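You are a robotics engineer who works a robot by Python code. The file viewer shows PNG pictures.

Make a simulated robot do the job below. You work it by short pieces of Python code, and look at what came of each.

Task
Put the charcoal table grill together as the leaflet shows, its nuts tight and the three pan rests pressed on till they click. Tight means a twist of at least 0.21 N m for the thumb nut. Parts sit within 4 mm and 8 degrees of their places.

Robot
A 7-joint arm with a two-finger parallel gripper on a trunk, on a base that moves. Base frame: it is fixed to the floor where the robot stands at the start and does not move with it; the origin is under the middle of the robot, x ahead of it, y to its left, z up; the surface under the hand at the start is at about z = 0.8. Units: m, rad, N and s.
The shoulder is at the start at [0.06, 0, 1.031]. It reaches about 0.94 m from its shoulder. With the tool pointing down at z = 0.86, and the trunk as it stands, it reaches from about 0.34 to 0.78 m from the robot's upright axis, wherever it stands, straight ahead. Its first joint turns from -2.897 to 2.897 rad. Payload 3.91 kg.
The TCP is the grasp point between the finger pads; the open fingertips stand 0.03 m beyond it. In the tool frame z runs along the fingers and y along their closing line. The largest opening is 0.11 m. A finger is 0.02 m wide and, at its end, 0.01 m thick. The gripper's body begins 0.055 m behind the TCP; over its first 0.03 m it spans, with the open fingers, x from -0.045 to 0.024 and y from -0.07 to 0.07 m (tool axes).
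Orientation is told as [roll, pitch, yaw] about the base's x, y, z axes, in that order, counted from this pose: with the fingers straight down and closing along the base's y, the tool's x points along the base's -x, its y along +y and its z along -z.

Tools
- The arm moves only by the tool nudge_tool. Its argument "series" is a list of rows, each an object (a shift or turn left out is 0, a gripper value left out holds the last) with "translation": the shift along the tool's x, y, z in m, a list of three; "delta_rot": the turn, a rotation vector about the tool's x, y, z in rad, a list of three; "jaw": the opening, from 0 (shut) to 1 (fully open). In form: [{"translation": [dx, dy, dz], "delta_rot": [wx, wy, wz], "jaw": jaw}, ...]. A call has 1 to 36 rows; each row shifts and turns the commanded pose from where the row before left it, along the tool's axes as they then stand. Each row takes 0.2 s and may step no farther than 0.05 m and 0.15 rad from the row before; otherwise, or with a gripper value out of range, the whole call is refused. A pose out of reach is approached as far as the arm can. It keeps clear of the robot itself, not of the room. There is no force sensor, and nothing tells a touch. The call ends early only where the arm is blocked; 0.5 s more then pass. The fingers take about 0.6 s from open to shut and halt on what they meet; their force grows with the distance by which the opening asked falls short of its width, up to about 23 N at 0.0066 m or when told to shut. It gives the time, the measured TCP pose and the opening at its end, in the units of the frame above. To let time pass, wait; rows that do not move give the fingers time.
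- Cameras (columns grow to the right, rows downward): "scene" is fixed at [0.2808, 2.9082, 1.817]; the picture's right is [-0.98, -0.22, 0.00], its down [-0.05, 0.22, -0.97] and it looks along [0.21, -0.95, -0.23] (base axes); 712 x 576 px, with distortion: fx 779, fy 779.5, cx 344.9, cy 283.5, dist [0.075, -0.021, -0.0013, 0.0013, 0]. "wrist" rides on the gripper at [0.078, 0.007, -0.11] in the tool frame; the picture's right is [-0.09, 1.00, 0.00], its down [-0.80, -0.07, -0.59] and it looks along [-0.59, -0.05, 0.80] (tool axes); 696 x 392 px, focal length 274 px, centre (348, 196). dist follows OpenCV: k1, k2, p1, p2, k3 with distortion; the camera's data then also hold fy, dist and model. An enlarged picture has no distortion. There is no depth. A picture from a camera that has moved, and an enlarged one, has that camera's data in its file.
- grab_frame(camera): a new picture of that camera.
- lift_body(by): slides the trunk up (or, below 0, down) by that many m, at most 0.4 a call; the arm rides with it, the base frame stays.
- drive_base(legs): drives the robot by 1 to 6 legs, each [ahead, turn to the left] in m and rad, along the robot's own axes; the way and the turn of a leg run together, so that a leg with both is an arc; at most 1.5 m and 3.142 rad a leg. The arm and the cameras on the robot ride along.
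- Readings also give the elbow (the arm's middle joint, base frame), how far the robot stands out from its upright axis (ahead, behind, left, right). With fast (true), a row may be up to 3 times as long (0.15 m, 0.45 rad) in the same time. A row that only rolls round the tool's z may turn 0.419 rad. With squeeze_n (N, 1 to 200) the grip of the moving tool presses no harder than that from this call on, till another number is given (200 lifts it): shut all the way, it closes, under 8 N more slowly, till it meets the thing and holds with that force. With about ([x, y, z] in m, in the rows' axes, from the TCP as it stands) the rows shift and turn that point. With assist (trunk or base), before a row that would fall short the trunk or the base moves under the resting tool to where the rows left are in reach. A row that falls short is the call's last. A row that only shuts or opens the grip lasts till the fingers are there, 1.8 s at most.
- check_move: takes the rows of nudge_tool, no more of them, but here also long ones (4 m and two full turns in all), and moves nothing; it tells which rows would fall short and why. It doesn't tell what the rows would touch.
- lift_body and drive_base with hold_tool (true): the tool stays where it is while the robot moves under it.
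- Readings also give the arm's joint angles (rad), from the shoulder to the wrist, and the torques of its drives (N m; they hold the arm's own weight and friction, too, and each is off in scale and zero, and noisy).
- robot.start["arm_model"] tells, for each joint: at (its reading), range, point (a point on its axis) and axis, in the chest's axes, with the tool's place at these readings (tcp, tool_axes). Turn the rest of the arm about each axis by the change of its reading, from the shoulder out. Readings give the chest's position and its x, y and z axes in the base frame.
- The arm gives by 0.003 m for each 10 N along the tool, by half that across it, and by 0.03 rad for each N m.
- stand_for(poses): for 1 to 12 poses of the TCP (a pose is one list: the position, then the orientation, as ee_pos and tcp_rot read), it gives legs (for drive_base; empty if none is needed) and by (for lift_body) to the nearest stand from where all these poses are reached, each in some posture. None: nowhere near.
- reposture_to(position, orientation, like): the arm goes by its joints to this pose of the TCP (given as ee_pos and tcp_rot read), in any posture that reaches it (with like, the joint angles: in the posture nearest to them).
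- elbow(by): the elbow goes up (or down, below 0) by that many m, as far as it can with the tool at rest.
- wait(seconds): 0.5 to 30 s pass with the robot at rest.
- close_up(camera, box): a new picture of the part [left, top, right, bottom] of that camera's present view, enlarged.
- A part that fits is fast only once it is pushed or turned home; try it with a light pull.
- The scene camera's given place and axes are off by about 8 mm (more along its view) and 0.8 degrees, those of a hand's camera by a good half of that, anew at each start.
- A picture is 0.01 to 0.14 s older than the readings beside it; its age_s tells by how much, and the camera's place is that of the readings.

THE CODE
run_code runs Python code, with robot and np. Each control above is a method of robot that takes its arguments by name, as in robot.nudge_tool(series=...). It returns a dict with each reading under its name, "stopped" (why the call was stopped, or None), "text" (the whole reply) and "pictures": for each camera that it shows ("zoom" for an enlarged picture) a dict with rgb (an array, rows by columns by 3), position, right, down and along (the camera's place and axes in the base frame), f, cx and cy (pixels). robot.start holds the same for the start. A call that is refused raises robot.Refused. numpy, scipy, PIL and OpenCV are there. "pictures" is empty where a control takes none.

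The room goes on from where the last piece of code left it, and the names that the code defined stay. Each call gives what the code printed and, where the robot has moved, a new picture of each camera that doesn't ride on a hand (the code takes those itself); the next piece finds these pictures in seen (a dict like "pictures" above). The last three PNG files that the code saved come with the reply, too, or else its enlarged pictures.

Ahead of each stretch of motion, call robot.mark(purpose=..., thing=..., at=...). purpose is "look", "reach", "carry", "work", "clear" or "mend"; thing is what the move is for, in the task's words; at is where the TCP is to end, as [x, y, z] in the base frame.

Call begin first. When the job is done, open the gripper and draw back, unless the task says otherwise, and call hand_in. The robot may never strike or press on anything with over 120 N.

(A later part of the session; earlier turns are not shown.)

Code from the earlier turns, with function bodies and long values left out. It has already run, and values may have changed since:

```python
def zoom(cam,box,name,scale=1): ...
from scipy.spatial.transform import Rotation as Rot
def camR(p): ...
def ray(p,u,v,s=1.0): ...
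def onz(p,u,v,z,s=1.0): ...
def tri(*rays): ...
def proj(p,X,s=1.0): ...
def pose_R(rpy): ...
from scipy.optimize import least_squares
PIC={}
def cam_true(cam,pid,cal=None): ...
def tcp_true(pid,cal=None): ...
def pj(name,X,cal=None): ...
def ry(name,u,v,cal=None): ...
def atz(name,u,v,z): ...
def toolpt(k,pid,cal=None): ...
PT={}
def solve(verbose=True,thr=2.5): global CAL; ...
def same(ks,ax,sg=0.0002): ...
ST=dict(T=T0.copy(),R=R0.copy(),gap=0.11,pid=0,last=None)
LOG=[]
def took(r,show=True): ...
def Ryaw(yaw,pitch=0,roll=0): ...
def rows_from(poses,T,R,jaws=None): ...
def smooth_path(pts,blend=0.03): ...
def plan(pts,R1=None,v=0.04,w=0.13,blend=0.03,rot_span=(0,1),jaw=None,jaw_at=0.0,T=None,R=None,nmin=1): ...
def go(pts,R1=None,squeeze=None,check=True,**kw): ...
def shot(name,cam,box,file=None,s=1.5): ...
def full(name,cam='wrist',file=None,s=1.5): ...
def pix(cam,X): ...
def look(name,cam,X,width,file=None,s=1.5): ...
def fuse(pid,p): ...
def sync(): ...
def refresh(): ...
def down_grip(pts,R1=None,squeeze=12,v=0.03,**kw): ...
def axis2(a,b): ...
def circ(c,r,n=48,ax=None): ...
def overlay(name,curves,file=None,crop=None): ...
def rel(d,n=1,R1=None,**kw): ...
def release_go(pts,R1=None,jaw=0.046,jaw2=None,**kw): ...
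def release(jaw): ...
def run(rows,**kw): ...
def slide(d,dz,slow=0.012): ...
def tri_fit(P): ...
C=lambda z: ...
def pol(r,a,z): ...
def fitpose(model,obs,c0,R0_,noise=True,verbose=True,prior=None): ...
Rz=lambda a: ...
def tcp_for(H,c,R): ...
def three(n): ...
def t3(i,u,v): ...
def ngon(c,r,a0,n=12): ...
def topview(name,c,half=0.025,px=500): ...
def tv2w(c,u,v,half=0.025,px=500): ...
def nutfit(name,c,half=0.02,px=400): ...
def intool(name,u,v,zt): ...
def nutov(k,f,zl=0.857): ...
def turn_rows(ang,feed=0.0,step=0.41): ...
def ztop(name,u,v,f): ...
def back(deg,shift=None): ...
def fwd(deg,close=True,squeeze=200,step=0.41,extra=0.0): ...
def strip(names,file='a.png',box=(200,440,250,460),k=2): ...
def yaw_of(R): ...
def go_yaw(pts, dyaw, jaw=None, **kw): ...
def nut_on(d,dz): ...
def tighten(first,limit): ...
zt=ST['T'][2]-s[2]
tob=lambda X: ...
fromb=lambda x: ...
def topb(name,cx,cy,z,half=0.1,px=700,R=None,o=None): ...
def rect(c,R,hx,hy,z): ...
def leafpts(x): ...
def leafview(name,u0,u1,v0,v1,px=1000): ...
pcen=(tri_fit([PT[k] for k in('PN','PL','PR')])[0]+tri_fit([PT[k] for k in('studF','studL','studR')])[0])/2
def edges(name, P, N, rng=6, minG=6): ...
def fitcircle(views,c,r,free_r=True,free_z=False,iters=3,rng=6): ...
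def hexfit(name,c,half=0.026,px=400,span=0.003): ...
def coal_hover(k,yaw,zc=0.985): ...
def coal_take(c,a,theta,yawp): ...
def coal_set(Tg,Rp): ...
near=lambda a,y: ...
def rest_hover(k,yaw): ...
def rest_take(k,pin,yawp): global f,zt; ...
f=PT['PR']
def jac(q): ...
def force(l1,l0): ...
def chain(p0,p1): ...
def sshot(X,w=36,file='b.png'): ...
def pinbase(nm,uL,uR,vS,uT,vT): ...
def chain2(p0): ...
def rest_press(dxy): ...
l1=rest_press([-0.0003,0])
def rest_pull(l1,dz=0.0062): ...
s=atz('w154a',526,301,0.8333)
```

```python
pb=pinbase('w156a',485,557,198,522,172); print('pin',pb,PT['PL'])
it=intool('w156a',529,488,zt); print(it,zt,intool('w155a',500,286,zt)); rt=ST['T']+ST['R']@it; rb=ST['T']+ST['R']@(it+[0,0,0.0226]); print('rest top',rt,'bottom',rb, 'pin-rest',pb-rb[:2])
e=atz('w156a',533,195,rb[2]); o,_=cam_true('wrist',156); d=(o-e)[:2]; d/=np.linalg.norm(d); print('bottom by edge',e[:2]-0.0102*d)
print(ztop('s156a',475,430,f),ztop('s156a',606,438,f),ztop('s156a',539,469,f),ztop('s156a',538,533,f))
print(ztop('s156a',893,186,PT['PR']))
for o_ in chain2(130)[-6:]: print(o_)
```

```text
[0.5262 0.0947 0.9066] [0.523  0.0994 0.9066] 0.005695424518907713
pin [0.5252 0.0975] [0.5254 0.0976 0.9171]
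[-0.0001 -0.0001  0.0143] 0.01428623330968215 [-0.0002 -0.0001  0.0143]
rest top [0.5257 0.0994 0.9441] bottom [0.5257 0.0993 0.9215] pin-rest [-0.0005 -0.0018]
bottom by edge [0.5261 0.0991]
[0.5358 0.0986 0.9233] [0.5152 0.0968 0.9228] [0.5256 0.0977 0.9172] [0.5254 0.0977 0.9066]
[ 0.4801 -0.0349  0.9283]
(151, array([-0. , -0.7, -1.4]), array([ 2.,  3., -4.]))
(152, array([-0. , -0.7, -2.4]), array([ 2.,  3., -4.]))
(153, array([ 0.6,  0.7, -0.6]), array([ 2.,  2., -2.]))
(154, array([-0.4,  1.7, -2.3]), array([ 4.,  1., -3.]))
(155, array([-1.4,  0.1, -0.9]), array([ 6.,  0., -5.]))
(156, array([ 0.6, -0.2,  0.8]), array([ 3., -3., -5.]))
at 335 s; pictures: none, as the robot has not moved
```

```python
r=rel([-0.0001,-0.0014,-0.002],n=2); refresh(); print(ST['T'])
look('w%da'%ST['pid'],'wrist',f+[0,0,0.003],130,file='a.png'); sshot(f+[0,0,0.005]); print(ST['pid']); print(chain2(130)[-1])
```

```text
pid 157 t 335.6 pos [0.5253, 0.0982, 0.9568] rot [-0.006, -0.001, 0.7] gap 0.0195 stop None 
   q [-2.573, -0.691, -2.066, 1.852, -0.714, 1.042, 0.099] tq [0.67, 16.49, 5.29, -5.6, 0.05, 0.03, 0.03]
[0.5255 0.098  0.9563]
157
(157, array([ 0.8, -0.2,  0.6]), array([ 3., -3., -5.]))
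at 336 s; pictures: scene, a.png, b.png
```

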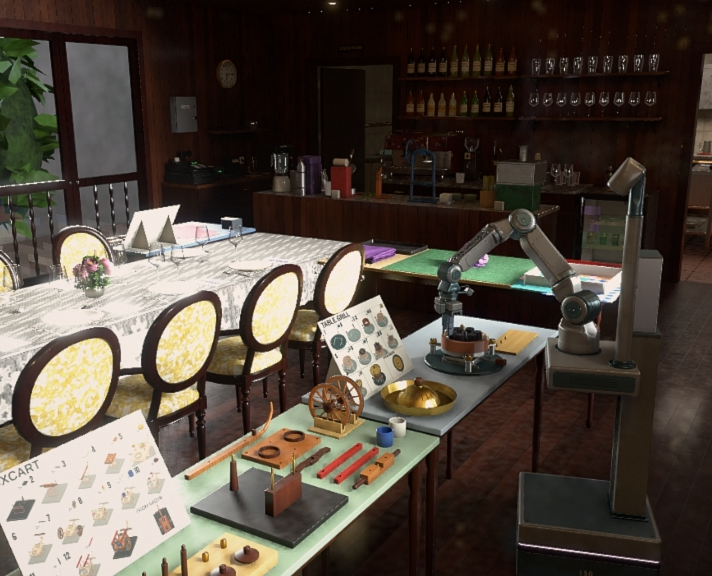

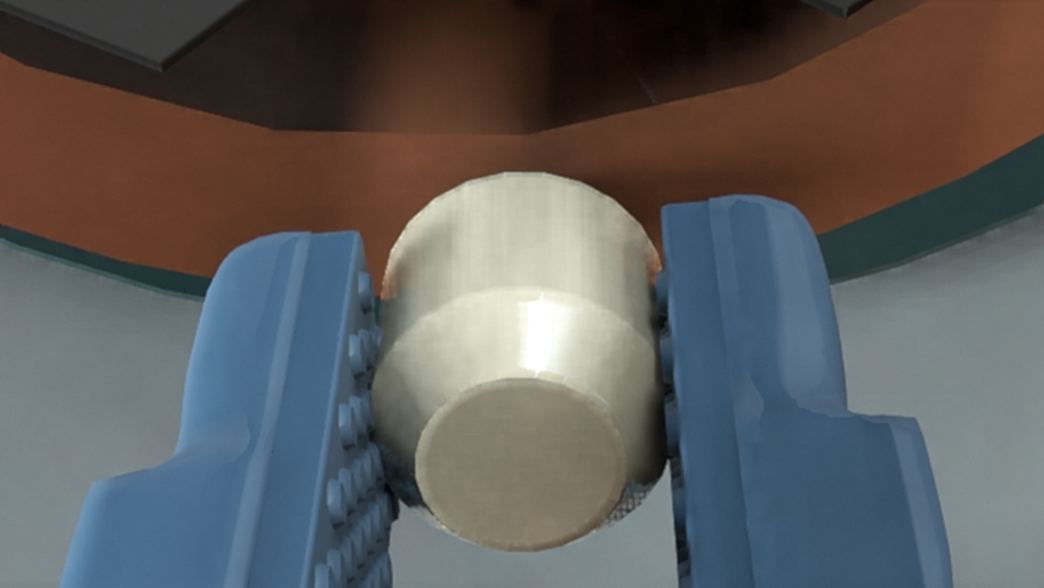

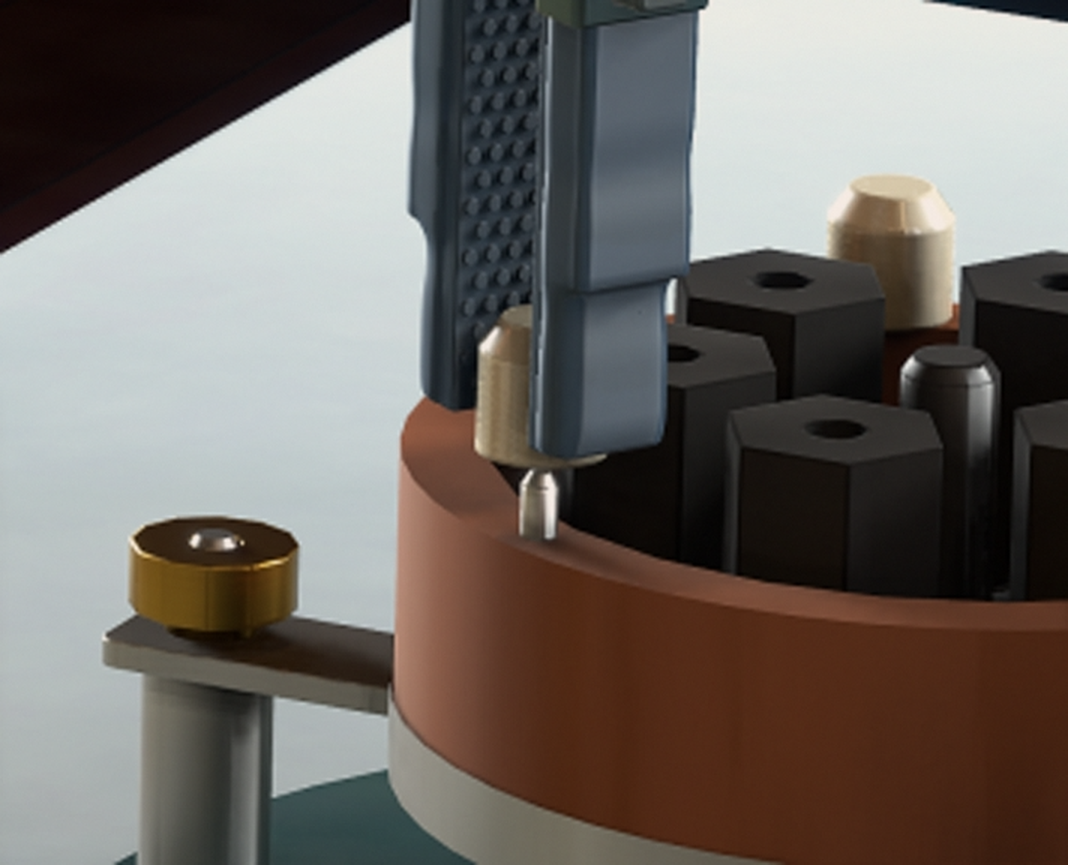

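```python
D=[]
for a,b in [((262,121),(274,129)),((512,126),(528,134)),((756,69),(773,78)),((14,56),(24,65))]:
    A=atz('w156a',*a,0.9066);B=atz('w157a',*b,0.9066); D.append(A-B); print(A-B)
rb2=ST['T']+ST['R']@(it+[0,0,0.0226]); off=rb2[:2]+np.mean(D,0)[:2]-pb; print(rb2, 'rest - pin', off)
print(ztop('s157a',476,443,f),ztop('s157a',607,451,f))
if np.linalg.norm(off)<0.001: l1=rest_press([0,0])
```

```text
[-0.0005 -0.0009  0.    ]
[-0.0003 -0.0011  0.    ]
[-0.0004 -0.0011  0.    ]
[-0.0006 -0.0009  0.    ]
[0.5258 0.0979 0.9194] rest - pin [ 0.0001 -0.0006]
[0.5356 0.0986 0.9212] [0.515  0.0968 0.9207]
pid 158 t 336.4 pos [0.5251, 0.0969, 0.9481] rot [-0.006, -0.003, 0.7] gap 0.0195 stop None 
   q [-2.58, -0.702, -2.075, 1.862, -0.728, 1.025, 0.11] tq [0.16, 15.87, 4.83, -5.59, 0.02, 0.2, 0.05]
[0.5253 0.0978 0.948 ] F [ 0.7526  0.5562 -1.9306]
pid 159 t 337.4 pos [0.5256, 0.0975, 0.9418] rot [-0.002, 0.0, 0.701] gap 0.0195 stop None 
   q [-2.571, -0.733, -2.056, 1.862, -0.763, 1.031, 0.136] tq [0.72, 12.34, 1.67, -2.9, -0.55, 0.11, 0.06]
[0.5257 0.0975 0.9419] F [  0.3791  -1.306  -11.1331] seat z 0.9418862333096821
159
at 337 s; pictures: scene, a.png, b.png
```

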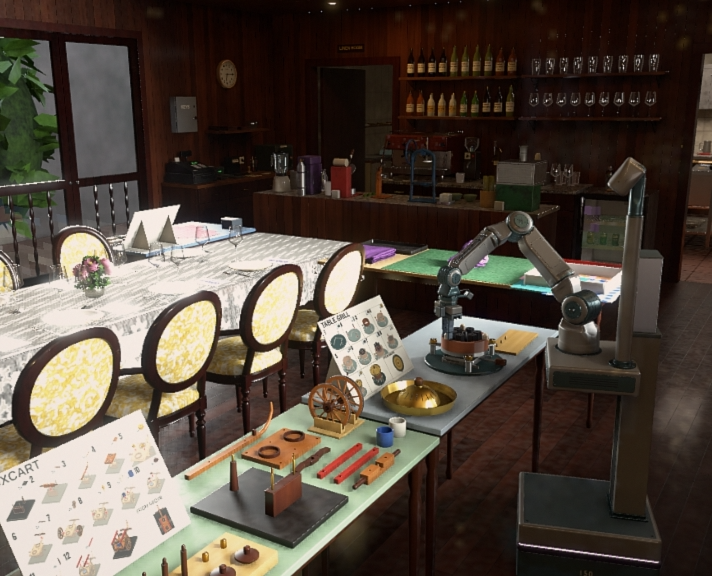

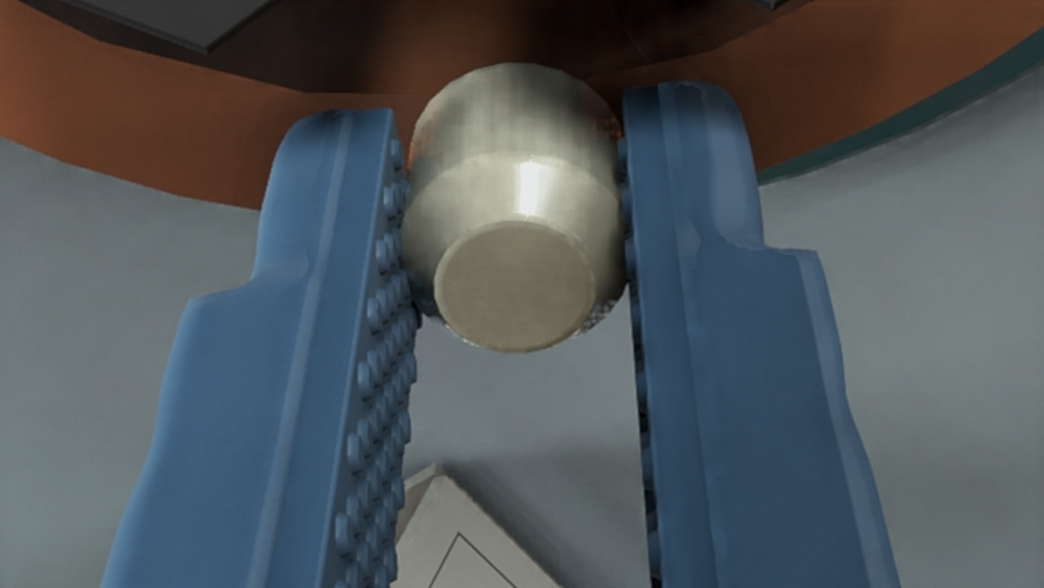

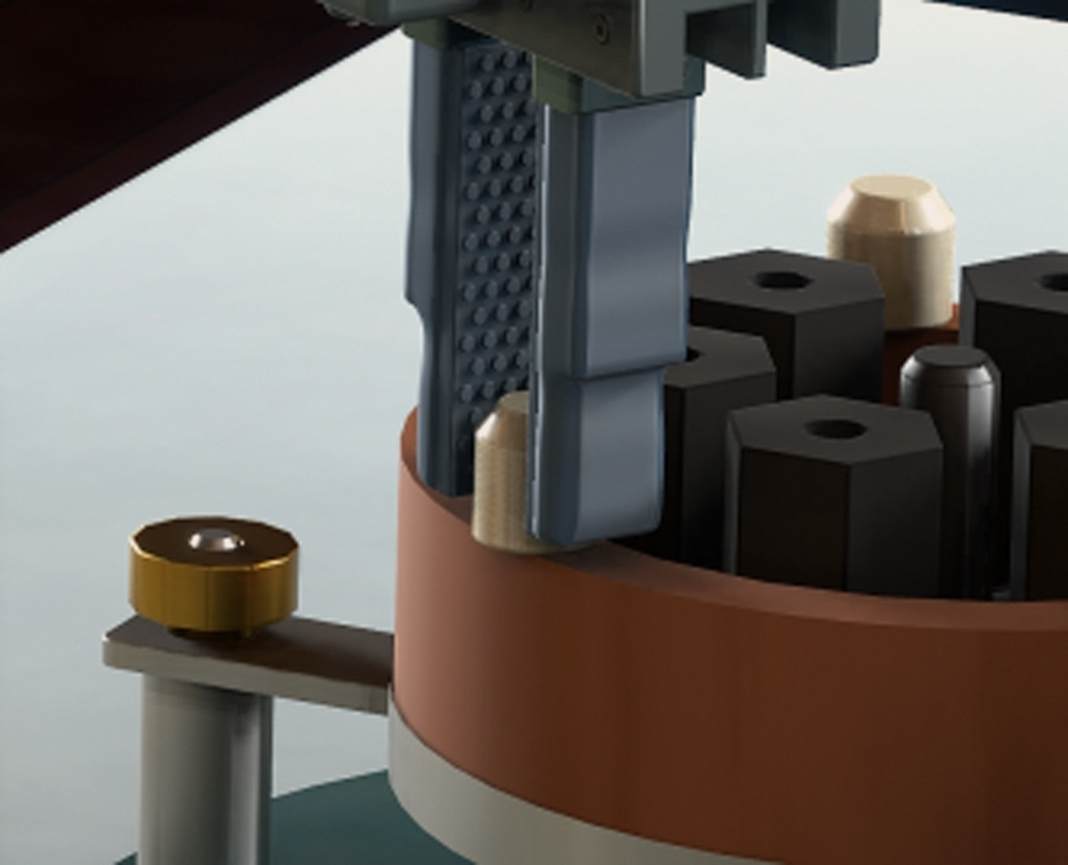

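```python
print(ztop('s159a',520,391,f)[2]-ztop('s157a',522,305,f)[2], chain2(130)[-3:])
rest_pull(l1,0.0064)
```

```text
-0.01428697211220653 [(157, array([ 0.8, -0.2,  0.6]), array([ 3., -3., -5.])), (158, array([ 0.6, -0.4,  0.4]), array([ 4., -5., -4.])), (159, array([ 1. , -0.6,  5.2]), array([ 5., -3., -4.]))]
pid 160 t 338.2 pos [0.5257, 0.0976, 0.9418] rot [-0.004, 0.0, 0.701] gap 0.0195 stop None 
   q [-2.567, -0.73, -2.053, 1.866, -0.763, 1.031, 0.136] tq [1.14, 16.98, 4.75, -6.24, -0.22, 0.42, 0.02]
[0.5258 0.0975 0.942 ] F [-0.1296 -1.9723  2.9512]
160 [(158, array([ 0.6, -0.4,  0.4]), array([ 4., -5., -4.])), (159, array([ 1. , -0.6,  5.2]), array([ 5., -3., -4.])), (160, array([ 1.1, -0.6, -1.2]), array([ 4., -3., -4.]))]
at 338 s; pictures: scene, b.png
```

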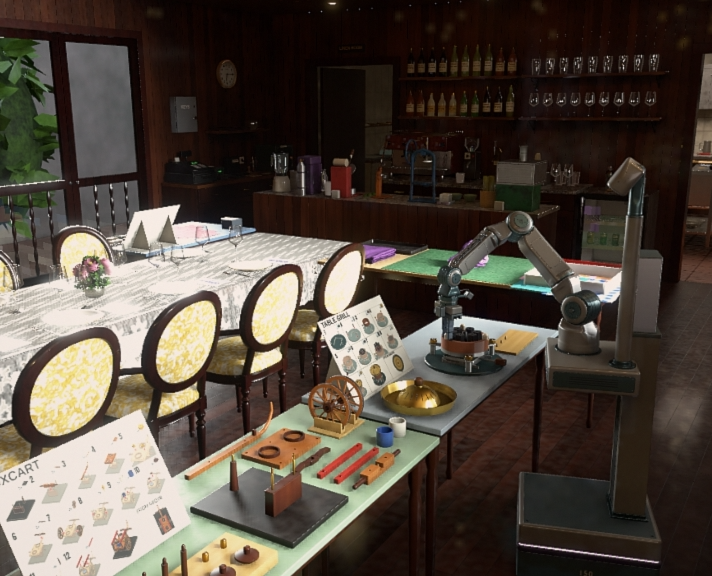

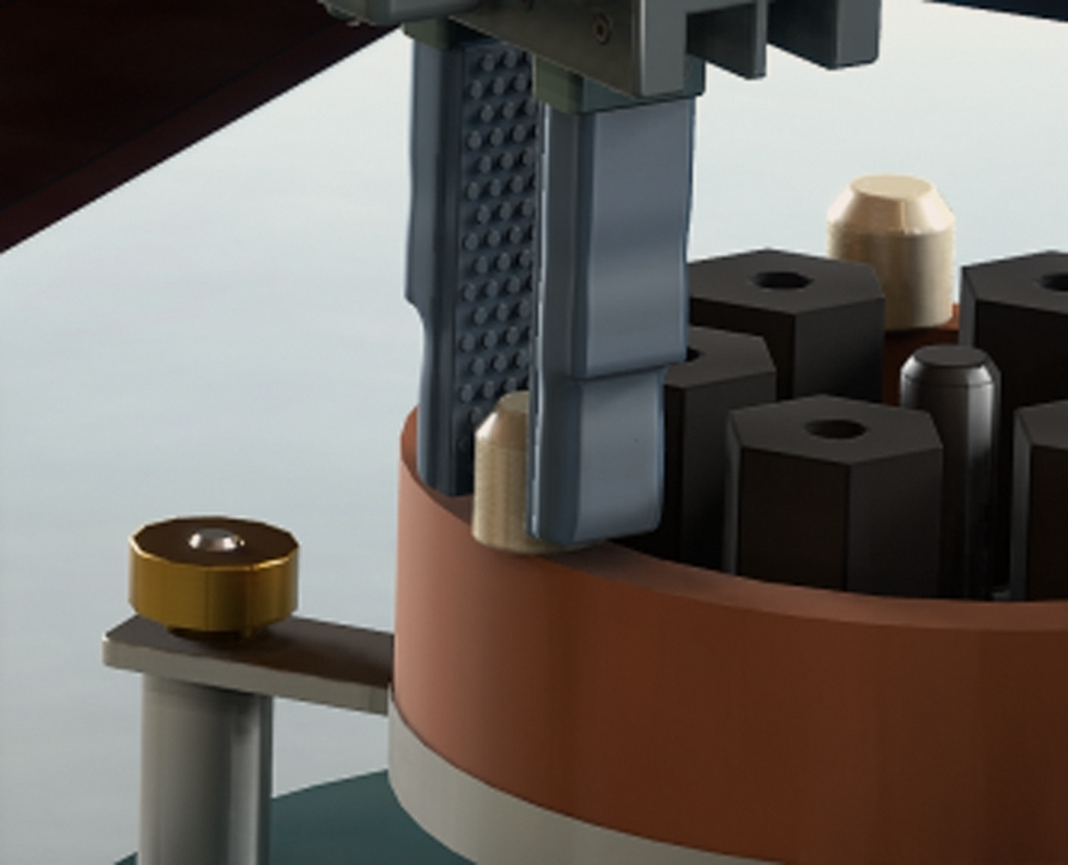

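```python
r=rel([0,0,0.0011],n=1); refresh(); print(ST['T'],'F',force(LOG[-1],l1)[0]); sshot(f+[0,0,0.005]); print(ST['pid'],chain2(130)[-1:])
kn=np.array([0.584,0.483,0.86])
look('s161p','scene',kn+[0,0,-0.02],100,file='a.png'); look('s161k','scene',kn+[0,0,0.01],36,file='c.png')
```

```text
pid 161 t 338.5 pos [0.5257, 0.0975, 0.9418] rot [-0.002, 0.0, 0.701] gap 0.0195 stop None 
   q [-2.567, -0.731, -2.053, 1.864, -0.763, 1.033, 0.136] tq [2.2, 18.84, 5.42, -6.73, -0.32, 0.44, -0.01]
[0.5258 0.0975 0.942 ] F [-1.5826 -3.8885  8.2515]
161 [(161, array([ 1.2, -0.6, -2.3]), array([ 5., -2., -4.]))]
at 339 s; pictures: scene, b.png, a.png, c.png
```

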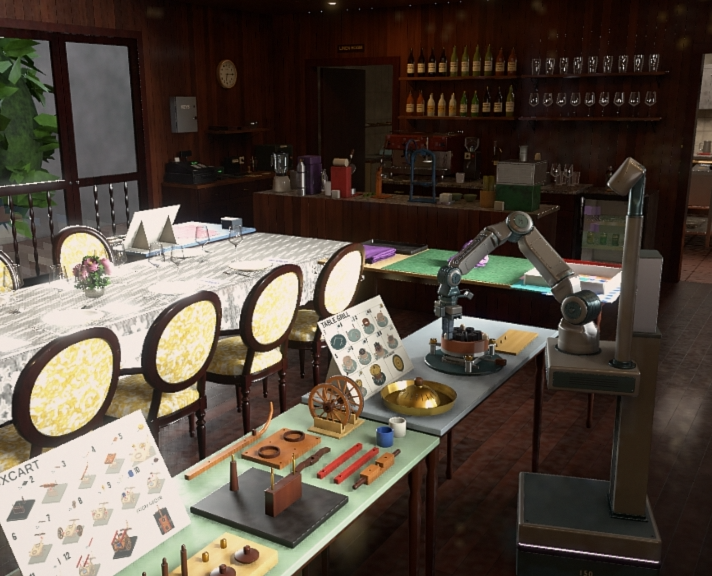

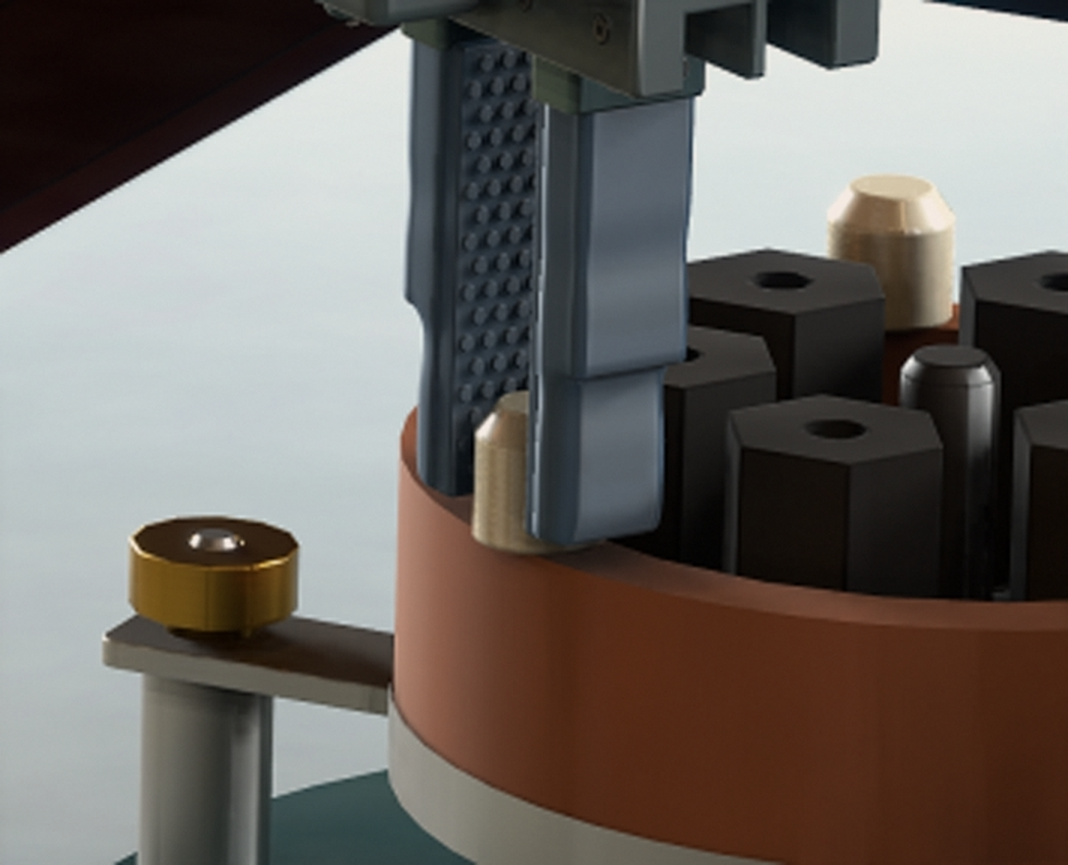

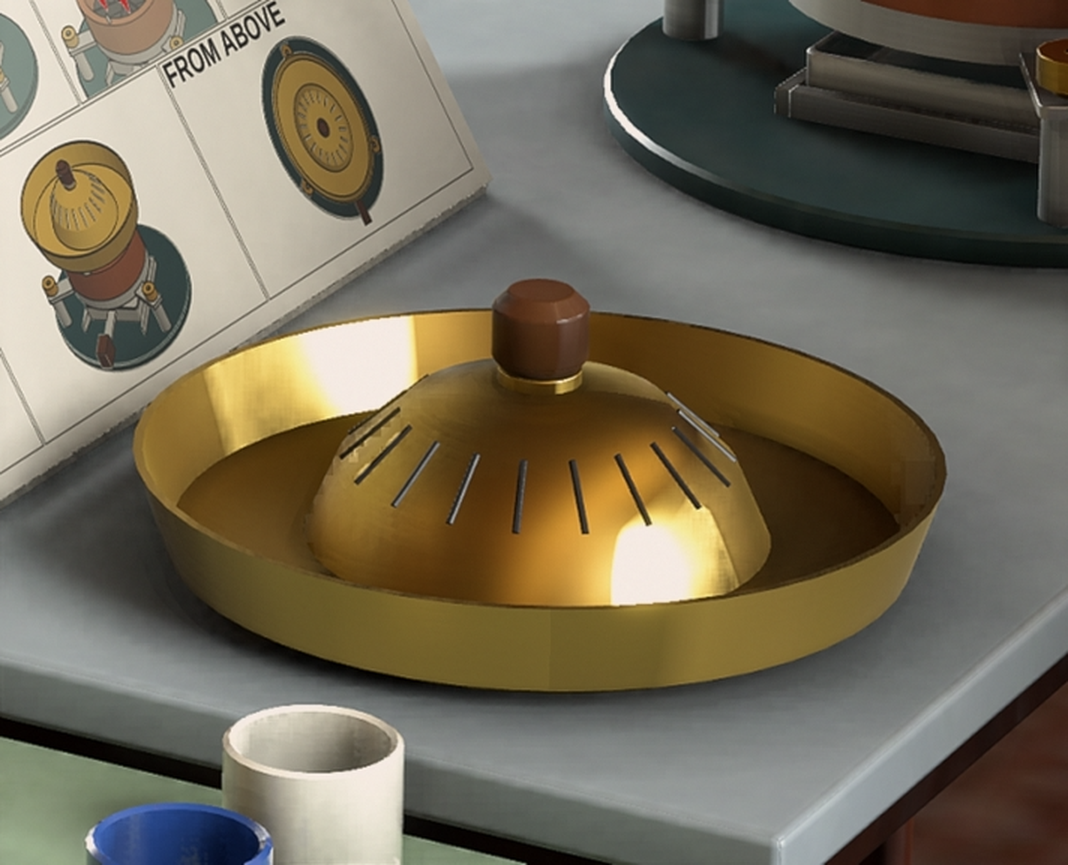

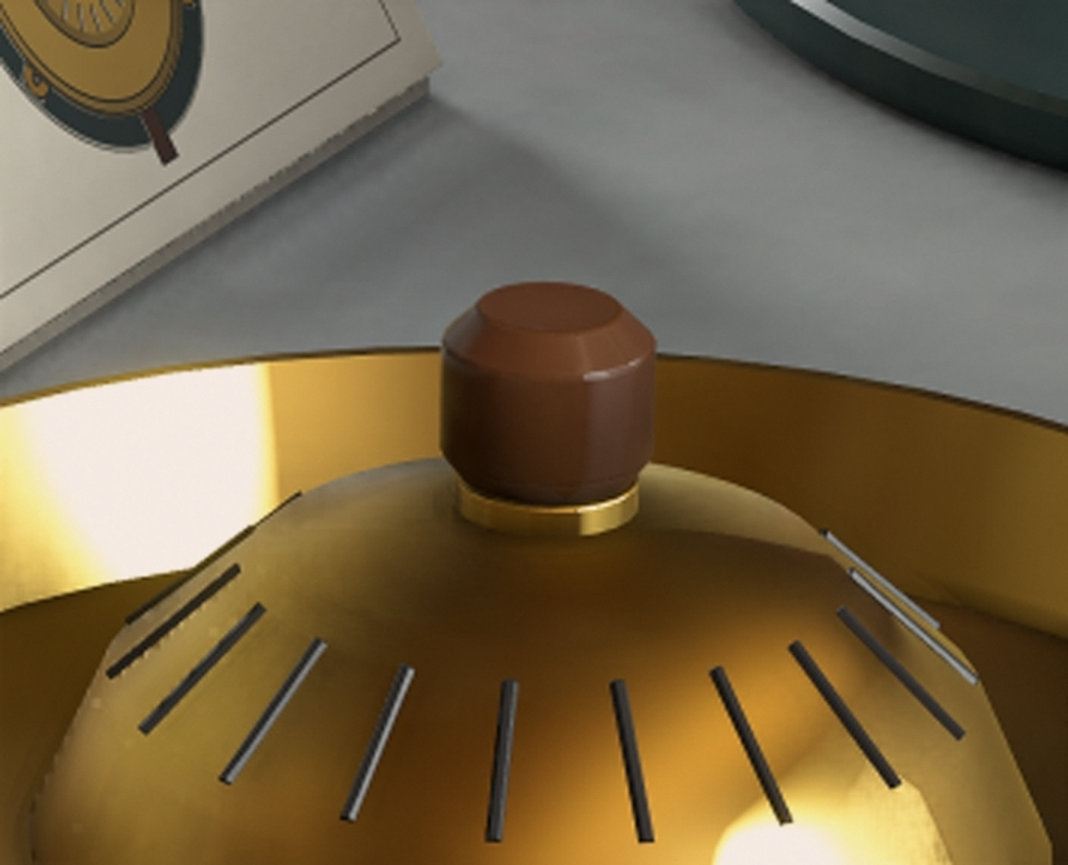

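```python
bot=[(200,577),(250,620),(330,657),(420,678),(520,690),(620,691),(720,678),(800,654),(860,621),(895,588)]
P=np.array([atz('s161p',u,v,0.8) for u,v in bot])
def cfit(P):
    A=np.c_[2*P[:,:2],np.ones(len(P))]; s=np.linalg.lstsq(A,(P[:,:2]**2).sum(1),rcond=None)[0]; c=s[:2]; r=np.sqrt(s[2]+c@c); return c,r,np.linalg.norm(P[:,:2]-c,axis=1)-r
print(cfit(P))
rim=[(134,450),(160,400),(250,344),(350,318),(450,309),(650,316),(780,345),(880,392),(946,470),(920,522),(820,578),(700,601),(560,607),(420,596),(280,563),(170,505)]
for z in (0.83,0.835,0.84): print(z,cfit(np.array([atz('s161p',u,v,z) for u,v in rim]))[:2])
for z in (0.88,0.885,0.89,0.895): print(atz('s161k',549,307,z))
print([k for k in PIC if PIC[k][1]=='wrist'][-60:])
```

```text
(array([0.5808, 0.4774]), np.float64(0.1090327026457833), array([ 0.0001, -0.0006,  0.0003, -0.0002,  0.0003,  0.0009,  0.    , -0.0011, -0.0011,  0.0013]))
0.83 (array([0.583 , 0.4699]), np.float64(0.12506693312246633))
0.835 (array([0.5815, 0.4824]), np.float64(0.12442195041239798))
0.84 (array([0.58 , 0.495]), np.float64(0.12377696770233189))
[0.5844 0.4622 0.88  ]
[0.5828 0.4755 0.885 ]
[0.5812 0.4887 0.89  ]
[0.5795 0.502  0.895 ]
['w91', 'w92', 'w95', 'w95a', 'w96', 'w100', 'w101', 'w101a', 'w102', 'w103', 'w103a', 'w103leaf', 'w105', 'w106a', 'w107a', 'w107', 'w107leaf', 'w108a', 'w109a', 'w111a', 'w112a', 'w113a', 'w114a', 'w116a', 'w117a', 'w117', 'w118a', 'w119a', 'w121a', 'w122a', 'w123a', 'w124a', 'w126a', 'w127a', 'w128a', 'w129a', 'w131a', 'w132a', 'w133a', 'w134a', 'w136a', 'wfill', 'w137a', 'w138a', 'w139a', 'w139b', 'w140a', 'w141a', 'w142a', 'w143a', 'w145a', 'w146a', 'w147a', 'w148a', 'w150a', 'w154a', 'w155a', 'w156a', 'w157a', 'w159a']
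at 339 s; pictures: none, as the robot has not moved
```

```python
kn=np.array([0.5822,0.4785,0.886]); pc=(PT['PN']+PT['PL']+PT['PR'])/3; print(pc,pcen)
T=ST['T']
def longrows(pts,yaws):
    return rows_from([(np.array(p),Ryaw(np.radians(y))) for p,y in zip(pts,yaws)],ST['T'],ST['R'])
for y1,y2 in [(40,40),(40,10),(55,20),(20,0)]:
    c=robot.check_move(series=longrows([[T[0],T[1],0.99],[kn[0],kn[1],0.97],[kn[0],kn[1],0.891],[kn[0]-0.01,kn[1]-0.01,1.05],[pc[0],pc[1],1.05],[pc[0],pc[1],1.018]],[40,y1,y1,y1,y2,y2]))
    print(y1,y2,c['text'])
print(ST['last']['text'])
```

```text
[0.4644 0.0445 0.9171] [0.4641 0.0448 0.895 ]
40 40 would fall short: row 2, 3, 4, 5 (row 2: joint 1 at its end (1 is at the shoulder); short by 0.225 m and 0.0 rad; another posture of the arm reaches the last pose; with assist the robot looks for a place from which the rows are in reach)
40 10 would fall short: row 2, 3, 4, 5 (row 2: joint 1 at its end (1 is at the shoulder); short by 0.225 m and 0.0 rad; another posture of the arm reaches the last pose; with assist the robot looks for a place from which the rows are in reach)
55 20 would fall short: row 2, 3, 4, 5 (row 2: joint 1 at its end (1 is at the shoulder); short by 0.225 m and 0.157 rad; another posture of the arm reaches the last pose; with assist the robot looks for a place from which the rows are in reach)
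20 0 would fall short: row 2, 3, 4, 5 (row 2: joint 1 at its end (1 is at the shoulder); short by 0.225 m and 0.209 rad; another posture of the arm reaches the last pose; with assist the robot looks for a place from which the rows are in reach)
clock: 338.5
ee_pos: [0.5257, 0.0975, 0.9418]
tcp_rot: [-0.002, 0.0, 0.701]
finger_gap: 0.0195
joint angles: [-2.567, -0.731, -2.053, 1.864, -0.763, 1.033, 0.136]
joint torques: [2.2, 18.84, 5.42, -6.73, -0.32, 0.44, -0.01]
elbow: [0.2961, -0.1181, 1.3052]
joints allow a turn about the tool's z of: [3.142, -3.491]
trunk travel left (down, up): [-0.476, 0.134]
robot x, y, heading: [-0.0108, -0.001, 0.002]
stands out: [0.59, 0.25, 0.258, 0.258]
chest position: [-0.0088, 0.0002, 1.0307]
chest axes: [[1.0, -0.0024, -0.0003], [0.0024, 1.0, -0.0004], [0.0003, 0.0004, 1.0]]
at 339 s; pictures: scene
```

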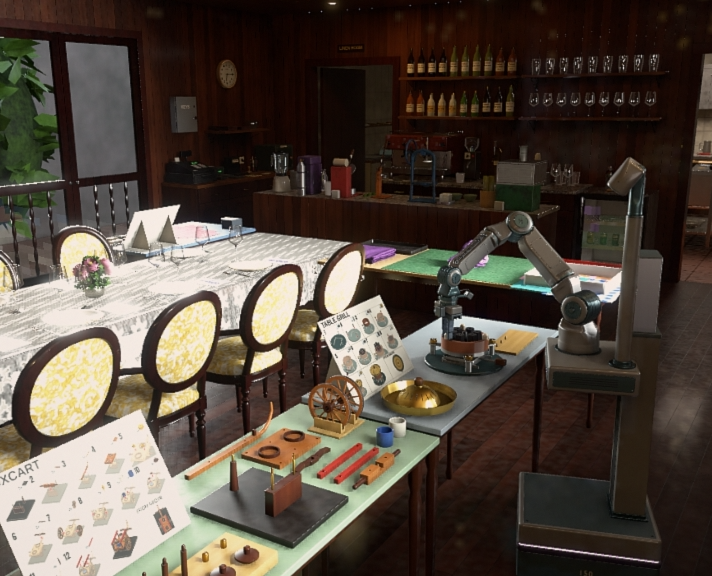

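```python
am=robot.start['arm_model']
def fk(q):
    P=np.array(am['point']);A=np.array(am['axis']);tcp=np.array(am['tcp']); R=np.array(am['tool_axes']).T; d=np.array(q)-np.array(am['at'])
    for i in range(7):
        Rm=Rot.from_rotvec(A[i]/np.linalg.norm(A[i])*d[i]).as_matrix()
        for j in range(i+1,7):
            P[j]=P[i]+Rm@(P[j]-P[i]); A[j]=Rm@A[j]
        tcp=P[i]+Rm@(tcp-P[i]); R=Rm@R
    c=np.array(ST['last']['chest position']); return tcp+c,R,P+c
print(fk(ST['last']['joint angles'])[:2],ST['T'],ST['R'])
rg=np.array(am['range'])
def ik(T,R,q0,w=0.01):
    def res(q):
        t,r,_=fk(q); return np.r_[t-T,0.3*Rot.from_matrix(r@R.T).as_rotvec(),w*0.1*(q-q0)]
    s=least_squares(res,np.clip(q0,rg[:,0]+1e-3,rg[:,1]-1e-3),bounds=(rg[:,0],rg[:,1])); return s.x,np.linalg.norm(s.fun[:6])
q_now=np.array(ST['last']['joint angles'])
qa,e=ik(np.array([0.52,0.10,1.0]),Ryaw(np.radians(40)),q_now); print(qa,e)
for like in ([-1.3,0.9,-1.0,1.2,0.8,1.3,0.0],[-1.0,0.8,-0.5,1.2,0.4,1.3,0.0],[-1.5,1.0,-1.4,1.2,1.0,1.3,-0.3]):
    qb,e=ik(np.array([kn[0],kn[1],0.97]),Ryaw(np.radians(40)),np.array(like)); print('qb',qb,e)
    A0=fk(qa)[0];B0=fk(qb)[0];d=(B0-A0)/np.linalg.norm(B0-A0)
    for t in np.linspace(0,1,9):
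        p,R,P=fk(qa+t*(qb-qa)); v=p-A0; print('  ',round(t,2),p,'off %.3f'%np.linalg.norm(v-(v@d)*d),'tilt %.0f'%np.degrees(np.arccos(-R[2,2])),'elbow',P[3])
```

```text
(array([0.5243, 0.099 , 0.9416]), array([[-0.764 , -0.6452,  0.003 ],
       [-0.6452,  0.764 , -0.0016],
       [-0.0013, -0.0032, -1.    ]])) [0.5258 0.0975 0.942 ] [[-0.7651 -0.6439  0.0018]
 [-0.6439  0.7651 -0.0012]
 [-0.0006 -0.0021 -1.    ]]
[-2.5094 -0.655  -1.9612  1.8133 -0.6678  1.1425  0.0784] 9.860533242324202e-07
qb [-0.8999  1.237  -0.8975  0.4366  0.8324  1.6185 -0.1356] 3.201294119836116e-05
code123:22: RuntimeWarning: invalid value encountered in arccos
  p,R,P=fk(qa+t*(qb-qa)); v=p-A0; print('  ',round(t,2),p,'off %.3f'%np.linalg.norm(v-(v@d)*d),'tilt %.0f'%np.degrees(np.arccos(-R[2,2])),'elbow',P[3])
   0.0 [0.52 0.1  1.  ] off 0.000 tilt nan elbow [ 0.2677 -0.1151  1.3234]
   0.12 [0.5405 0.0773 1.1492] off 0.149 tilt 12 elbow [ 0.188  -0.096   1.3741]
   0.25 [0.5226 0.0931 1.2792] off 0.278 tilt 23 elbow [ 0.1209 -0.0437  1.4037]
   0.38 [0.4917 0.1551 1.3657] off 0.370 tilt 31 elbow [0.08   0.0326 1.4102]
   0.5 [0.4734 0.2515 1.3913] off 0.407 tilt 35 elbow [0.0731 0.1184 1.3932]
   0.62 [0.4816 0.3556 1.3505] off 0.377 tilt 34 elbow [0.101  0.1975 1.3539]
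   0.75 [0.5136 0.4381 1.2516] off 0.283 tilt 28 elbow [0.1573 0.2549 1.2947]
   0.88 [0.5532 0.4797 1.1157] off 0.148 tilt 16 elbow [0.2297 0.2801 1.2195]
   1.0 [0.5822 0.4785 0.97  ] off 0.000 tilt nan elbow [0.3024 0.2691 1.1329]
qb [-0.8261  1.1818 -0.4518  0.4365  0.416   1.5624 -0.0578] 3.157368562937452e-05
   0.0 [0.52 0.1  1.  ] off 0.000 tilt nan elbow [ 0.2677 -0.1151  1.3234]
   0.12 [0.542  0.0876 1.1581] off 0.159 tilt 14 elbow [ 0.1878 -0.0973  1.3738]
   0.25 [0.521  0.1132 1.291 ] off 0.291 tilt 27 elbow [ 0.1208 -0.0457  1.4034]
   0.38 [0.4867 0.1838 1.3716] off 0.379 tilt 35 elbow [0.0808 0.0301 1.4103]
   0.5 [0.4673 0.2839 1.385 ] off 0.406 tilt 39 elbow [0.0755 0.1151 1.3941]
   0.62 [0.4759 0.384  1.3317] off 0.363 tilt 37 elbow [0.1055 0.1926 1.3561]
   0.75 [0.5077 0.4565 1.2276] off 0.264 tilt 29 elbow [0.1637 0.2477 1.2989]
   0.88 [0.5474 0.4874 1.0981] off 0.133 tilt 16 elbow [0.2373 0.2702 1.2264]
   1.0 [0.5822 0.4785 0.97  ] off 0.000 tilt nan elbow [0.3104 0.257  1.1434]
qb [-0.9327  1.2914 -1.2034  0.4367  1.1244  1.6748 -0.1737] 3.6533938630345734e-05
   0.0 [0.52 0.1  1.  ] off 0.000 tilt nan elbow [ 0.2677 -0.1151  1.3234]
   0.12 [0.5388 0.0694 1.1441] off 0.143 tilt 11 elbow [ 0.1873 -0.0949  1.3746]
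   0.25 [0.5219 0.0783 1.2733] off 0.271 tilt 21 elbow [ 0.1197 -0.0414  1.4041]
   0.38 [0.4924 0.1351 1.3648] off 0.367 tilt 29 elbow [0.0782 0.036  1.41  ]
   0.5 [0.4742 0.2303 1.3993] off 0.413 tilt 34 elbow [0.0708 0.1231 1.3918]
   0.62 [0.4822 0.3385 1.3669] off 0.391 tilt 34 elbow [0.0985 0.2032 1.3507]
   0.75 [0.5149 0.4286 1.271 ] off 0.301 tilt 28 elbow [0.1546 0.2615 1.2893]
   0.88 [0.5556 0.4772 1.1294] off 0.161 tilt 16 elbow [0.2269 0.287  1.2116]
   1.0 [0.5822 0.4785 0.97  ] off 0.000 tilt nan elbow [0.2994 0.2755 1.1225]
at 339 s; pictures: none, as the robot has not moved
```

```python
T=ST['T']
res_=[]
for via in [[(0.45,0.15,1.02)],[(0.42,0.14,1.02),(0.42,0.30,1.02)],[(0.40,0.12,1.02),(0.38,0.26,1.02)],[(0.37,0.10,1.02),(0.35,0.25,1.02)],[(0.42,0.12,1.08),(0.40,0.28,1.08)],[(0.36,0.06,1.02),(0.33,0.22,1.02)]]:
    for y1 in (40,):
        pts=[[T[0],T[1],1.0]]+[list(v) for v in via]+[[kn[0]-0.01,kn[1]-0.01,0.99],[kn[0],kn[1],0.931]]
        rows=plan(pts,Ryaw(np.radians(y1)),v=0.045,blend=0.05)
        c=robot.check_move(series=rows); print(via,y1,len(rows),c['text'][:200])
print(robot.stand_for(poses=[[kn[0],kn[1],0.891,0,0,0.7],[kn[0]-0.02,kn[1]-0.03,1.05,0,0,0.7],[pc[0],pc[1],1.05,0,0,0.3],[pc[0],pc[1],1.018,0,0,0.3]])['text'])
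```

```text
[(0.45, 0.15, 1.02)] 40 14 would fall short: row 8, 9, 10, 11, 12, 13 (row 8: joint 1 at its end (1 is at the shoulder); short by 0.042 m and 0.0 rad; another posture of the arm reaches the last pose; with assist the robot look
[(0.42, 0.14, 1.02), (0.42, 0.3, 1.02)] 40 16 would fall short: row 9, 10, 11, 12, 13, 14, 15, 16 (row 9: joint 1 at its end (1 is at the shoulder); short by 0.029 m and 0.0 rad; another posture of the arm reaches the last pose; with assist the r
[(0.4, 0.12, 1.02), (0.38, 0.26, 1.02)] 40 17 would fall short: row 10, 11, 12, 13, 14, 15, 16, 17 (row 10: joint 1 at its end (1 is at the shoulder); short by 0.031 m and 0.0 rad; another posture of the arm reaches the last pose; with assist the
[(0.37, 0.1, 1.02), (0.35, 0.25, 1.02)] 40 18 would fall short: row 11, 12, 13, 14, 15, 16, 17, 18 (row 11: joint 1 at its end (1 is at the shoulder); short by 0.033 m and 0.0 rad; another posture of the arm reaches the last pose; with assist the
[(0.42, 0.12, 1.08), (0.4, 0.28, 1.08)] 40 17 would fall short: row 10, 11, 12, 13, 14, 15, 16, 17 (row 10: joint 1 at its end (1 is at the shoulder); short by 0.035 m and 0.0 rad; another posture of the arm reaches the last pose; with assist the
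[(0.36, 0.06, 1.02), (0.33, 0.22, 1.02)] 40 19 every row is in reach
legs: [[0.0, 1.107], [0.1677, 0.0], [0.0, -1.107]]
by: 0.0
at 339 s; pictures: scene
```

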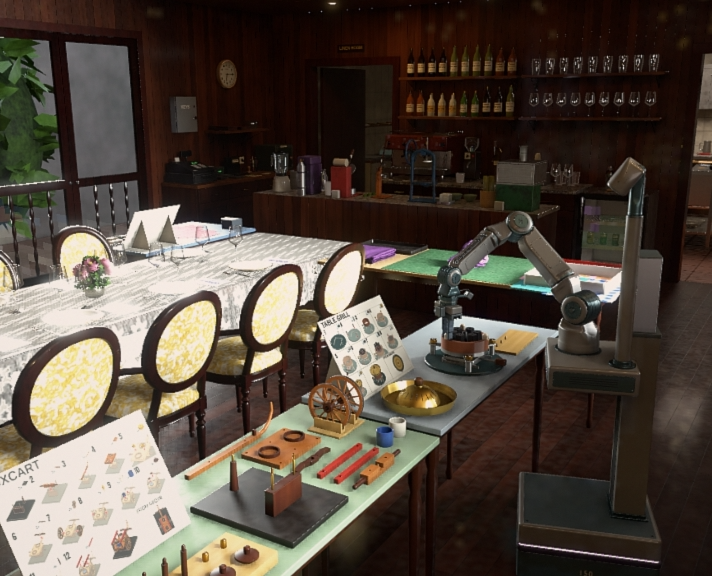

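```python
def trypath(via,y1=40,zlift=0.995):
    pts=[[T[0],T[1],zlift]]+[list(v) for v in via]+[[kn[0]-0.02,kn[1]-0.02,0.985],[kn[0],kn[1],0.931]]
    rows=plan(pts,Ryaw(np.radians(y1)),v=0.047,blend=0.06)
    c=robot.check_move(series=rows); L=sum(np.linalg.norm(r_['translation']) for r_ in rows)
    return len(rows),round(L,3),'OK' if 'every row is in reach' in c['text'] else 'no'
for z in (1.0,1.05):
    for via in [[(0.38,0.09),],[(0.36,0.10),],[(0.34,0.11)],[(0.32,0.12)],[(0.33,0.16)],[(0.30,0.16)],[(0.37,0.07),(0.34,0.20)],[(0.35,0.08),(0.33,0.20)],[(0.34,0.08),(0.31,0.20)],[(0.38,0.04),(0.35,0.20)]]:
        print(z,via,trypath([(a,b,z) for a,b in via]))
```

```text
1.0 [(0.38, 0.09)] (16, np.float64(0.611), 'no')
1.0 [(0.36, 0.1)] (16, np.float64(0.631), 'no')
1.0 [(0.34, 0.11)] (17, np.float64(0.653), 'no')
1.0 [(0.32, 0.12)] (17, np.float64(0.677), 'no')
1.0 [(0.33, 0.16)] (16, np.float64(0.643), 'no')
1.0 [(0.3, 0.16)] (17, np.float64(0.686), 'no')
1.0 [(0.37, 0.07), (0.34, 0.2)] (17, np.float64(0.695), 'no')
1.0 [(0.35, 0.08), (0.33, 0.2)] (18, np.float64(0.71), 'OK')
1.0 [(0.34, 0.08), (0.31, 0.2)] (18, np.float64(0.735), 'OK')
1.0 [(0.38, 0.04), (0.35, 0.2)] (18, np.float64(0.711), 'no')
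1.05 [(0.38, 0.09)] (16, np.float64(0.631), 'no')
1.05 [(0.36, 0.1)] (16, np.float64(0.648), 'no')
1.05 [(0.34, 0.11)] (17, np.float64(0.671), 'OK')
1.05 [(0.32, 0.12)] (17, np.float64(0.692), 'OK')
1.05 [(0.33, 0.16)] (17, np.float64(0.658), 'OK')
1.05 [(0.3, 0.16)] (18, np.float64(0.703), 'OK')
1.05 [(0.37, 0.07), (0.34, 0.2)] (18, np.float64(0.716), 'OK')
1.05 [(0.35, 0.08), (0.33, 0.2)] (18, np.float64(0.729), 'OK')
1.05 [(0.34, 0.08), (0.31, 0.2)] (19, np.float64(0.753), 'OK')
1.05 [(0.38, 0.04), (0.35, 0.2)] (18, np.float64(0.731), 'OK')
at 339 s; pictures: scene
```

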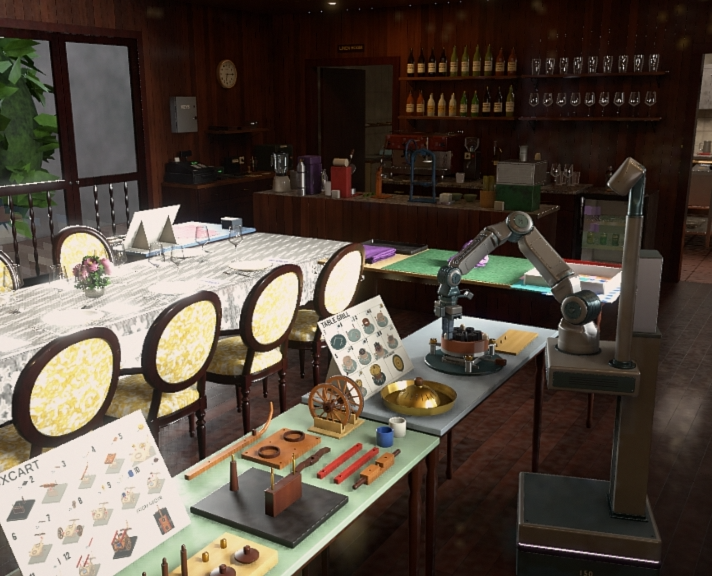

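```python
robot.mark(purpose='clear',thing='pan rest',at=[0.5258,0.0975,1.0])
release(0.034); refresh()
T=ST['T']
pts=[[T[0],T[1],1.005],[0.32,0.13,1.055],[kn[0]-0.02,kn[1]-0.02,0.985],[kn[0],kn[1],0.931]]
rows=plan(pts,Ryaw(np.radians(40)),v=0.045,blend=0.06,jaw=0.056,jaw_at=0.3)
P,Q=ST['T'].copy(),ST['R'].copy()
for row in rows[:5]:
    P=P+Q@np.array(row['translation']); Q=Q@Rot.from_rotvec(row['delta_rot']).as_matrix(); print(P)
c=robot.check_move(series=rows); print(len(rows),c['text'])
if 'every row is in reach' in c['text']:
    robot.mark(purpose='reach',thing='pan',at=[kn[0],kn[1],0.891])
    r=run(rows); refresh(); print(ST['T'])
    full('w%d'%ST['pid'],'wrist','c.png'); look('w%da'%ST['pid'],'wrist',kn,200,file='a.png'); look('s%da'%ST['pid'],'scene',kn+[0,0,0.005],44,file='b.png')
```

```text
pid 162 t 339.2 pos [0.5252, 0.0966, 0.9446] rot [-0.002, 0.0, 0.701] gap 0.0347 stop None 
   q [-2.562, -0.728, -2.047, 1.864, -0.759, 1.037, 0.133] tq [0.41, 16.71, 5.54, -5.56, 0.12, 0.16, 0.04]
[0.5242 0.0967 0.9557]
[0.5224 0.097  0.9883]
[0.4901 0.1023 1.0134]
[0.4482 0.1091 1.0236]
[0.4063 0.1159 1.0339]
18 every row is in reach
pid 163 t 344.1 pos [0.5825, 0.4792, 0.9286] rot [-0.005, 0.008, 0.699] gap 0.0554 stop None 
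   q [-0.927, 1.241, -0.798, 0.546, 0.742, 1.51, -0.157] tq [0.16, -26.97, -3.36, -5.45, 0.06, -0.02, 0.02]
[0.5821 0.4791 0.9291]
at 344 s; pictures: scene, c.png, a.png, b.png
```

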